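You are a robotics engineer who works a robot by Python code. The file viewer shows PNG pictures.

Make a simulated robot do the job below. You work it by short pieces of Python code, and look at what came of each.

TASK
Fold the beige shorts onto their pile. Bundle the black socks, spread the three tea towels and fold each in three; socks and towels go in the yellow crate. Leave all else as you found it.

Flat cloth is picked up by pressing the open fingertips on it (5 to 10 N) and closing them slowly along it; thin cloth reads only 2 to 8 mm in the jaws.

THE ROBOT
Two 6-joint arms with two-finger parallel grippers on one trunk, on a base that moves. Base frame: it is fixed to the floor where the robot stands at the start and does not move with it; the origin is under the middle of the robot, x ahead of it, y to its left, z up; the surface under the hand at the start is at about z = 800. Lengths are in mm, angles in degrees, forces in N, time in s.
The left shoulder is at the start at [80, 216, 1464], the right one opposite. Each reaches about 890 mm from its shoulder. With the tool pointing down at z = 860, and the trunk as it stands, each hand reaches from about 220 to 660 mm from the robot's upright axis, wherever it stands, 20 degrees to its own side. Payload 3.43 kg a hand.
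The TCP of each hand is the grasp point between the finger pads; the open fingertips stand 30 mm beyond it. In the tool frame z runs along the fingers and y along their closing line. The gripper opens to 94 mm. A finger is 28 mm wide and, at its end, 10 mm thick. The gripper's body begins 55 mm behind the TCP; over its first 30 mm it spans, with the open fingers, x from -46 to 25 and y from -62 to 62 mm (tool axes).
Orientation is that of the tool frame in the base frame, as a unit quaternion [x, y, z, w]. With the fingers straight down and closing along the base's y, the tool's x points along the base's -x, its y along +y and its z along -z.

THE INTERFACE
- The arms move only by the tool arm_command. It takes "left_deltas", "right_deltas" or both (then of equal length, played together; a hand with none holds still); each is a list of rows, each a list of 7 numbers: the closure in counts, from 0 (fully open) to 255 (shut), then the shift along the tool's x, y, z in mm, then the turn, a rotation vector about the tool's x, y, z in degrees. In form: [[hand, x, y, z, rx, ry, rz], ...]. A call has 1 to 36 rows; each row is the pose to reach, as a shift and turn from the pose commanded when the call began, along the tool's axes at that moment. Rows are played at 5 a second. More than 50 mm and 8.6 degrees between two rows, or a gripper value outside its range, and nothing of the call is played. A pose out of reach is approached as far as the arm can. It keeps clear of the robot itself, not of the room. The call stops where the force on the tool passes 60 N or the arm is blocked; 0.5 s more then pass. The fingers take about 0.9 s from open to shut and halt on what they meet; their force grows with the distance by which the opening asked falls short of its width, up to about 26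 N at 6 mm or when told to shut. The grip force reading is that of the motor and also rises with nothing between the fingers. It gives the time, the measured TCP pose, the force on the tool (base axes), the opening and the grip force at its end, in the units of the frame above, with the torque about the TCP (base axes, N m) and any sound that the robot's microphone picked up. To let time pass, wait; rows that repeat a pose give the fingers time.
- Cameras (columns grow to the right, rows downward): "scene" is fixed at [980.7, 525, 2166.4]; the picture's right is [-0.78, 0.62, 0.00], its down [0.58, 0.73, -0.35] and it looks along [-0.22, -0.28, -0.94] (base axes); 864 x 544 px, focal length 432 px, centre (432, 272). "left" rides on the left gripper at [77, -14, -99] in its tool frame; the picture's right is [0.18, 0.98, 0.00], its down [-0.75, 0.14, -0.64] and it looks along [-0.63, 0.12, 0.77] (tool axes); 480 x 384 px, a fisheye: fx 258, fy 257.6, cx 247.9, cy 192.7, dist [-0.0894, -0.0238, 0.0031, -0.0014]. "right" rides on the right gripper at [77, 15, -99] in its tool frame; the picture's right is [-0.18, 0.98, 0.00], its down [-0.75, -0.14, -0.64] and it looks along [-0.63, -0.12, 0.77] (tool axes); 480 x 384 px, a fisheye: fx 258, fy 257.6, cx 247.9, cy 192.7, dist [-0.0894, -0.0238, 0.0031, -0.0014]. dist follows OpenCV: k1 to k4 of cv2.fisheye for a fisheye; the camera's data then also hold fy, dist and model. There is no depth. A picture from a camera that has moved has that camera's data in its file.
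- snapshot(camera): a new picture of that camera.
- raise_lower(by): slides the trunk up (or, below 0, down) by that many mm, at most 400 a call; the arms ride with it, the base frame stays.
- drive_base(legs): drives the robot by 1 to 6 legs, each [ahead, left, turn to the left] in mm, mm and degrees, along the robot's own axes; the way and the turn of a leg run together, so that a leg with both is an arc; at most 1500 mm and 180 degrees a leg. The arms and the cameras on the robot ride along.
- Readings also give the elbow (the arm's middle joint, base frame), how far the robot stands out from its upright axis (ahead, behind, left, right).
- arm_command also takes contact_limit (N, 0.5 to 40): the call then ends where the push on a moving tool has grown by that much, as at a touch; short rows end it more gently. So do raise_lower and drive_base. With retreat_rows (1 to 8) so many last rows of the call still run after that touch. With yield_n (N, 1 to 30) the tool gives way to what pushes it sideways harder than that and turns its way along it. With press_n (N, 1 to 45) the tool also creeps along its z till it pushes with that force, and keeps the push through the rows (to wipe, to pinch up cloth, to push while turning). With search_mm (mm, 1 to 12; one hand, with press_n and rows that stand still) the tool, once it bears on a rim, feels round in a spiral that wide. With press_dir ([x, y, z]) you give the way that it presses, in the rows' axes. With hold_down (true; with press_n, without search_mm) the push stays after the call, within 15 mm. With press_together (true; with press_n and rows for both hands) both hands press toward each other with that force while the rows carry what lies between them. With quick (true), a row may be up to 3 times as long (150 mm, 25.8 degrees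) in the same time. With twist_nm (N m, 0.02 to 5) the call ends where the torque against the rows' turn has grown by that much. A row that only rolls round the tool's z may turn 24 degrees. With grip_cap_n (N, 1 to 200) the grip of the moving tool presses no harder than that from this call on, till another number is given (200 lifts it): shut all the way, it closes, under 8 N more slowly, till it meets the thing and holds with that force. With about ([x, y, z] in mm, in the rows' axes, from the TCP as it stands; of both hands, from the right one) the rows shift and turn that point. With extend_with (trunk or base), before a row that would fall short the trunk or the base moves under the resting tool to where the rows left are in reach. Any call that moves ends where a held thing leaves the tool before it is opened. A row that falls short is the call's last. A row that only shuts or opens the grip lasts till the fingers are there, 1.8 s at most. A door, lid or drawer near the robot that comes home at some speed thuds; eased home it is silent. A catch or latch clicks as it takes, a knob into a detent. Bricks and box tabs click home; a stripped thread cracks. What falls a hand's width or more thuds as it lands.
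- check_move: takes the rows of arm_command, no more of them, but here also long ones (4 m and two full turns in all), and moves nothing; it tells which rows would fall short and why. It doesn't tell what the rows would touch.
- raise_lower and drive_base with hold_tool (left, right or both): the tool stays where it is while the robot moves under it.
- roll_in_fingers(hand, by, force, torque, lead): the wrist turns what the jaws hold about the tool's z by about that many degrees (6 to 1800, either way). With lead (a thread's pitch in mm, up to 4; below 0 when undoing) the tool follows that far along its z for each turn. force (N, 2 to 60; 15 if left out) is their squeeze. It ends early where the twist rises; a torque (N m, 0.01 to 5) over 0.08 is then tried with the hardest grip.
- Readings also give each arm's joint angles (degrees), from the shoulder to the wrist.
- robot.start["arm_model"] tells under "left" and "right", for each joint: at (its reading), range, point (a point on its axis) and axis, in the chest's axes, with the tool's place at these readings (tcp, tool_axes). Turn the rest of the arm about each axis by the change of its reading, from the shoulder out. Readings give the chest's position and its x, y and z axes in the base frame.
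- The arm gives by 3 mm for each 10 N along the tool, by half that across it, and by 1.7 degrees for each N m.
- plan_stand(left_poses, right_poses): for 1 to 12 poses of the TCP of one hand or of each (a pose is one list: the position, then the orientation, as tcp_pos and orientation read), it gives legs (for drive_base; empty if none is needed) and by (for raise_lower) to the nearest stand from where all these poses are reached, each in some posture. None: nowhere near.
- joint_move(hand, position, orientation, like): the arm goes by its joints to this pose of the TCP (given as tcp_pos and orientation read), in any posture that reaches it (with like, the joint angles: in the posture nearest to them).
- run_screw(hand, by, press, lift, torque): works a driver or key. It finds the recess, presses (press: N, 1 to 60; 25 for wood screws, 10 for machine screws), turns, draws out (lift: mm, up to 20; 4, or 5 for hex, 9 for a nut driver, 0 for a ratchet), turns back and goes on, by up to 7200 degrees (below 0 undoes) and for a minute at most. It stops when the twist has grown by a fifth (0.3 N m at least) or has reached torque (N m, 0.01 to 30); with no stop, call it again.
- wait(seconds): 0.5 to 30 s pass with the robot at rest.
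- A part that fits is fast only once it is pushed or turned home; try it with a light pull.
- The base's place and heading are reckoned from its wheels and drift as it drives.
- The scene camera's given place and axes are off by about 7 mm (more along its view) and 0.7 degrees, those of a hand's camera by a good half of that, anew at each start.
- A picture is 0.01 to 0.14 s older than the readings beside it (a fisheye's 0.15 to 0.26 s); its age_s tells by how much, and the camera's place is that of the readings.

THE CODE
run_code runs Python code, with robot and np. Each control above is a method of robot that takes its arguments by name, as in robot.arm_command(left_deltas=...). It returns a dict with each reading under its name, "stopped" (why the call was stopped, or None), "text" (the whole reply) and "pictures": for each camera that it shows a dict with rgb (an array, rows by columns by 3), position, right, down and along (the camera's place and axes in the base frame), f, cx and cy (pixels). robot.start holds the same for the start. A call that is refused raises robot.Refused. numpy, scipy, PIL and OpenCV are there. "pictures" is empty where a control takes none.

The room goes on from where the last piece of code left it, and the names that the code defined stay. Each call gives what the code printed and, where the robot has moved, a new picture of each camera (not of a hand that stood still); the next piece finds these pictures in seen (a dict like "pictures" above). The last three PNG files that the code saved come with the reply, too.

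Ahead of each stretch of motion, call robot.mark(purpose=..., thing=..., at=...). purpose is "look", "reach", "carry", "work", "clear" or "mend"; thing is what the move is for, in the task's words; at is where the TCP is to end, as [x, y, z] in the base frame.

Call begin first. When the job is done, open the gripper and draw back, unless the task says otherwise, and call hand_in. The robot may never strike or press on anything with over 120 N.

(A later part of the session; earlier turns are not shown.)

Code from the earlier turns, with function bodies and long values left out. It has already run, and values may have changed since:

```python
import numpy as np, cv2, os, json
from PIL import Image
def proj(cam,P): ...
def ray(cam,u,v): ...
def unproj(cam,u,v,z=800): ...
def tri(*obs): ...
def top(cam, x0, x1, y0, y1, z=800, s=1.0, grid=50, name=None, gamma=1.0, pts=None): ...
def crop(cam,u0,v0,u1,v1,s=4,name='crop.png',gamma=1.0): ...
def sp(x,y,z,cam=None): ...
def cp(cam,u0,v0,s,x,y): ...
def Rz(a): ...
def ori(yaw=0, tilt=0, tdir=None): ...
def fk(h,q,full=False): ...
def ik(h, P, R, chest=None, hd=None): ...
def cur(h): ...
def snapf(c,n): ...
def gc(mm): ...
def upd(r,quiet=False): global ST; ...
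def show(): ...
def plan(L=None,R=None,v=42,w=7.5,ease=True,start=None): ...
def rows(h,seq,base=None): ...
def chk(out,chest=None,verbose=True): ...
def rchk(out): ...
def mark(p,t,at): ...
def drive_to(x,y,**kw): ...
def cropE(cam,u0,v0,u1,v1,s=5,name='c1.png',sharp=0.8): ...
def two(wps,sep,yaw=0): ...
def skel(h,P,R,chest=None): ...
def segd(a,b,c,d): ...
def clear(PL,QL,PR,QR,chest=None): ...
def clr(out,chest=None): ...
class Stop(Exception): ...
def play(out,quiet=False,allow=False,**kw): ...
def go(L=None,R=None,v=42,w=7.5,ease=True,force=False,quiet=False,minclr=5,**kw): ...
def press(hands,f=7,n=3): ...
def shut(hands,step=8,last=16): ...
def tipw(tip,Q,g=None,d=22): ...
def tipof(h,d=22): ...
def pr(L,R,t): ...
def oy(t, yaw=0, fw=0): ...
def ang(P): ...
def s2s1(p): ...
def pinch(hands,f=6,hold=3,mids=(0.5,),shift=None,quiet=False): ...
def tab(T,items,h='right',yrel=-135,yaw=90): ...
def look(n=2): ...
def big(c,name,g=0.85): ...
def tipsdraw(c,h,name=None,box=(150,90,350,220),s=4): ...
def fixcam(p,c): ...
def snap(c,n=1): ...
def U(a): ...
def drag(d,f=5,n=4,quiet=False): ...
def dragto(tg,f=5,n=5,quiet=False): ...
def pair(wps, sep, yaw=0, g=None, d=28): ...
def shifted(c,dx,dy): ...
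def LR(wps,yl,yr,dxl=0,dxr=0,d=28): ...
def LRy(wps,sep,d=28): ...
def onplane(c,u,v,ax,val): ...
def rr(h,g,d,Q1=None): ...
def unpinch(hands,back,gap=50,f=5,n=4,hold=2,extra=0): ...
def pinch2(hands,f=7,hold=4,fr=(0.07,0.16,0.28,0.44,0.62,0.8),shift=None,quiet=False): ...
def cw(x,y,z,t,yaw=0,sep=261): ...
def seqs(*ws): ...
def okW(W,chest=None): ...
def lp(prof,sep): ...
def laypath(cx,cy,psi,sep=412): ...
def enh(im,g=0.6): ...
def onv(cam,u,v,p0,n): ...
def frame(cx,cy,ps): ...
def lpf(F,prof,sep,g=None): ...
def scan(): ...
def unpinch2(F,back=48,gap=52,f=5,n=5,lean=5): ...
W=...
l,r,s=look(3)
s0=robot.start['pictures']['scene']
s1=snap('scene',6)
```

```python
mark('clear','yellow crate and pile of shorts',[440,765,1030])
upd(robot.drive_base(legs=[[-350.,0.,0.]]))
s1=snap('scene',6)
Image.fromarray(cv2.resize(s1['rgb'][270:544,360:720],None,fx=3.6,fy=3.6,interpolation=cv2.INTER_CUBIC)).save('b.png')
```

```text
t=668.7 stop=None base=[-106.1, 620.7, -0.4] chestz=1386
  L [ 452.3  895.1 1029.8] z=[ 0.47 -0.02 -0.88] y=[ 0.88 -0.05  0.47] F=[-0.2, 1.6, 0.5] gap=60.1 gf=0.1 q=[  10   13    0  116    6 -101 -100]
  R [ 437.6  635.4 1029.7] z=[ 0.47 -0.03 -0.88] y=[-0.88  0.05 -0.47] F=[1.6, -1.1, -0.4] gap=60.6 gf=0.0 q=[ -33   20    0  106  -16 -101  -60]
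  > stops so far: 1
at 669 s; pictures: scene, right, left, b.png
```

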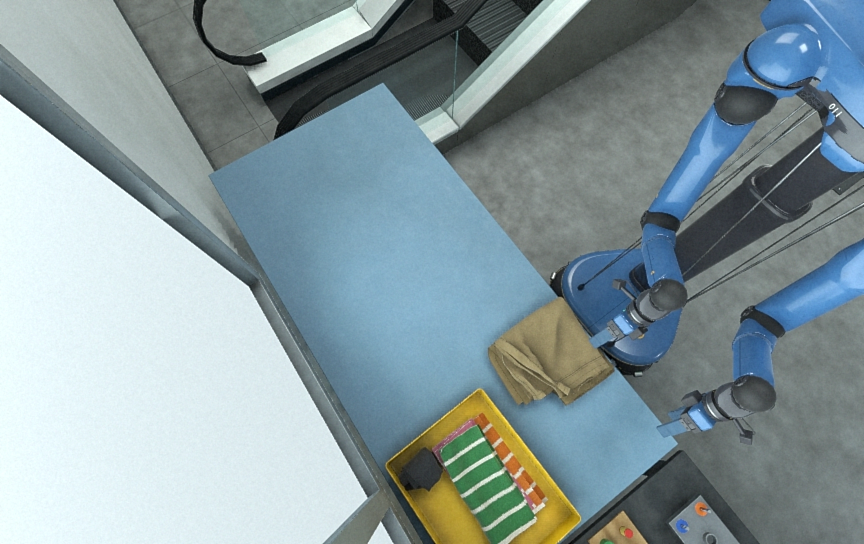

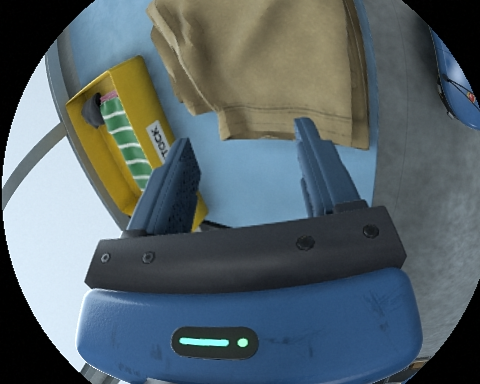

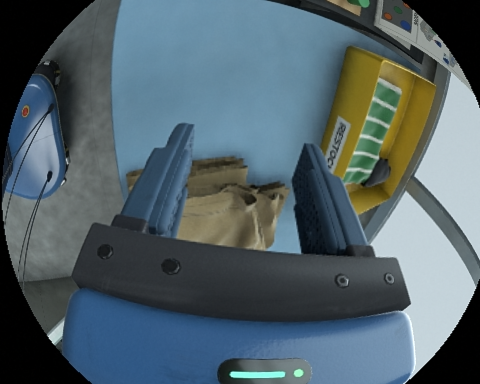

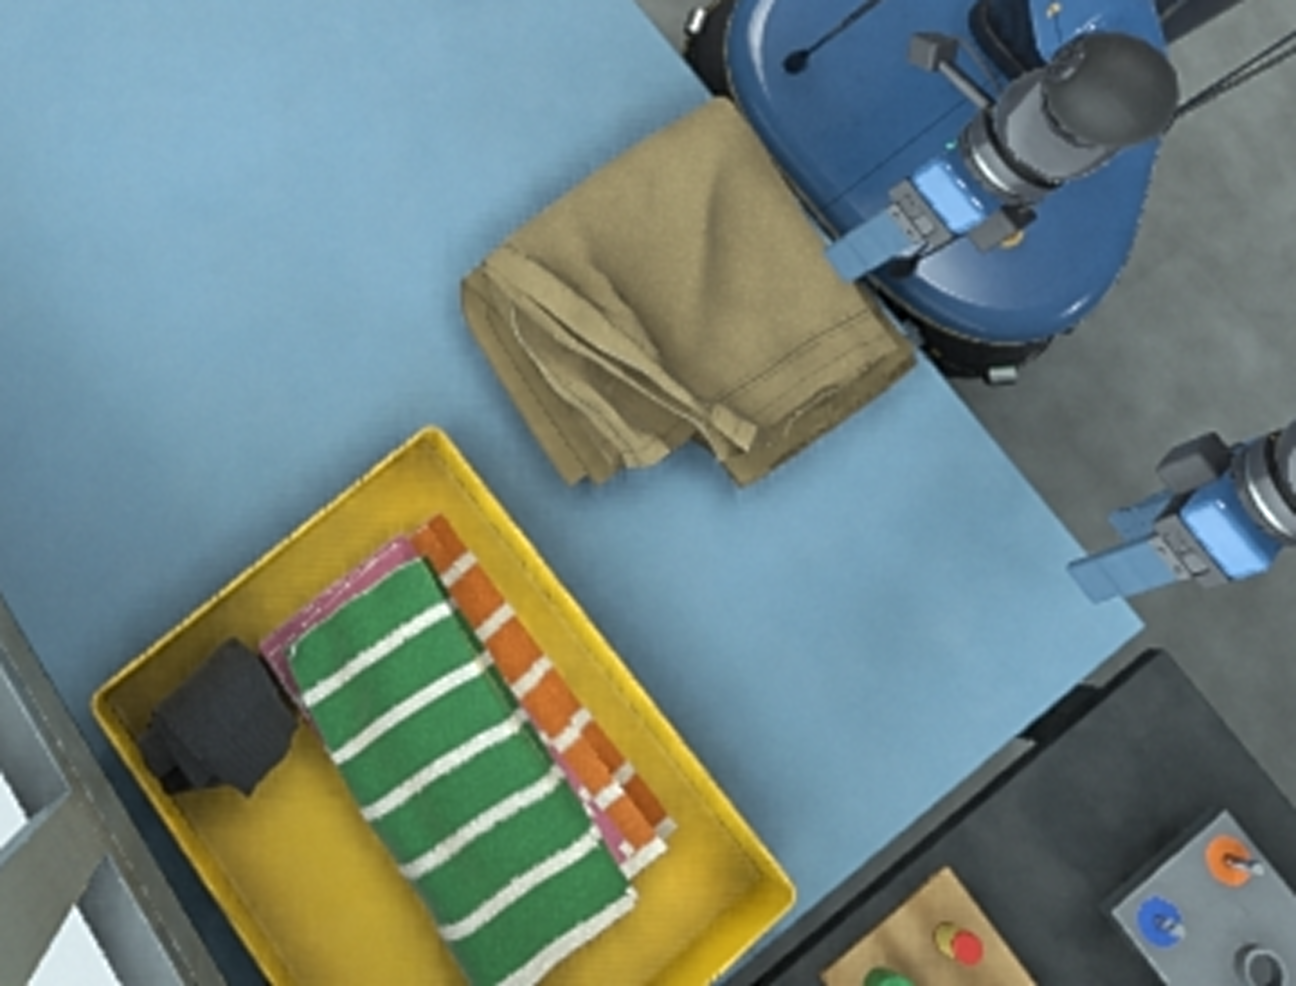

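Request:
hand_in()

```text
Handed in.
```

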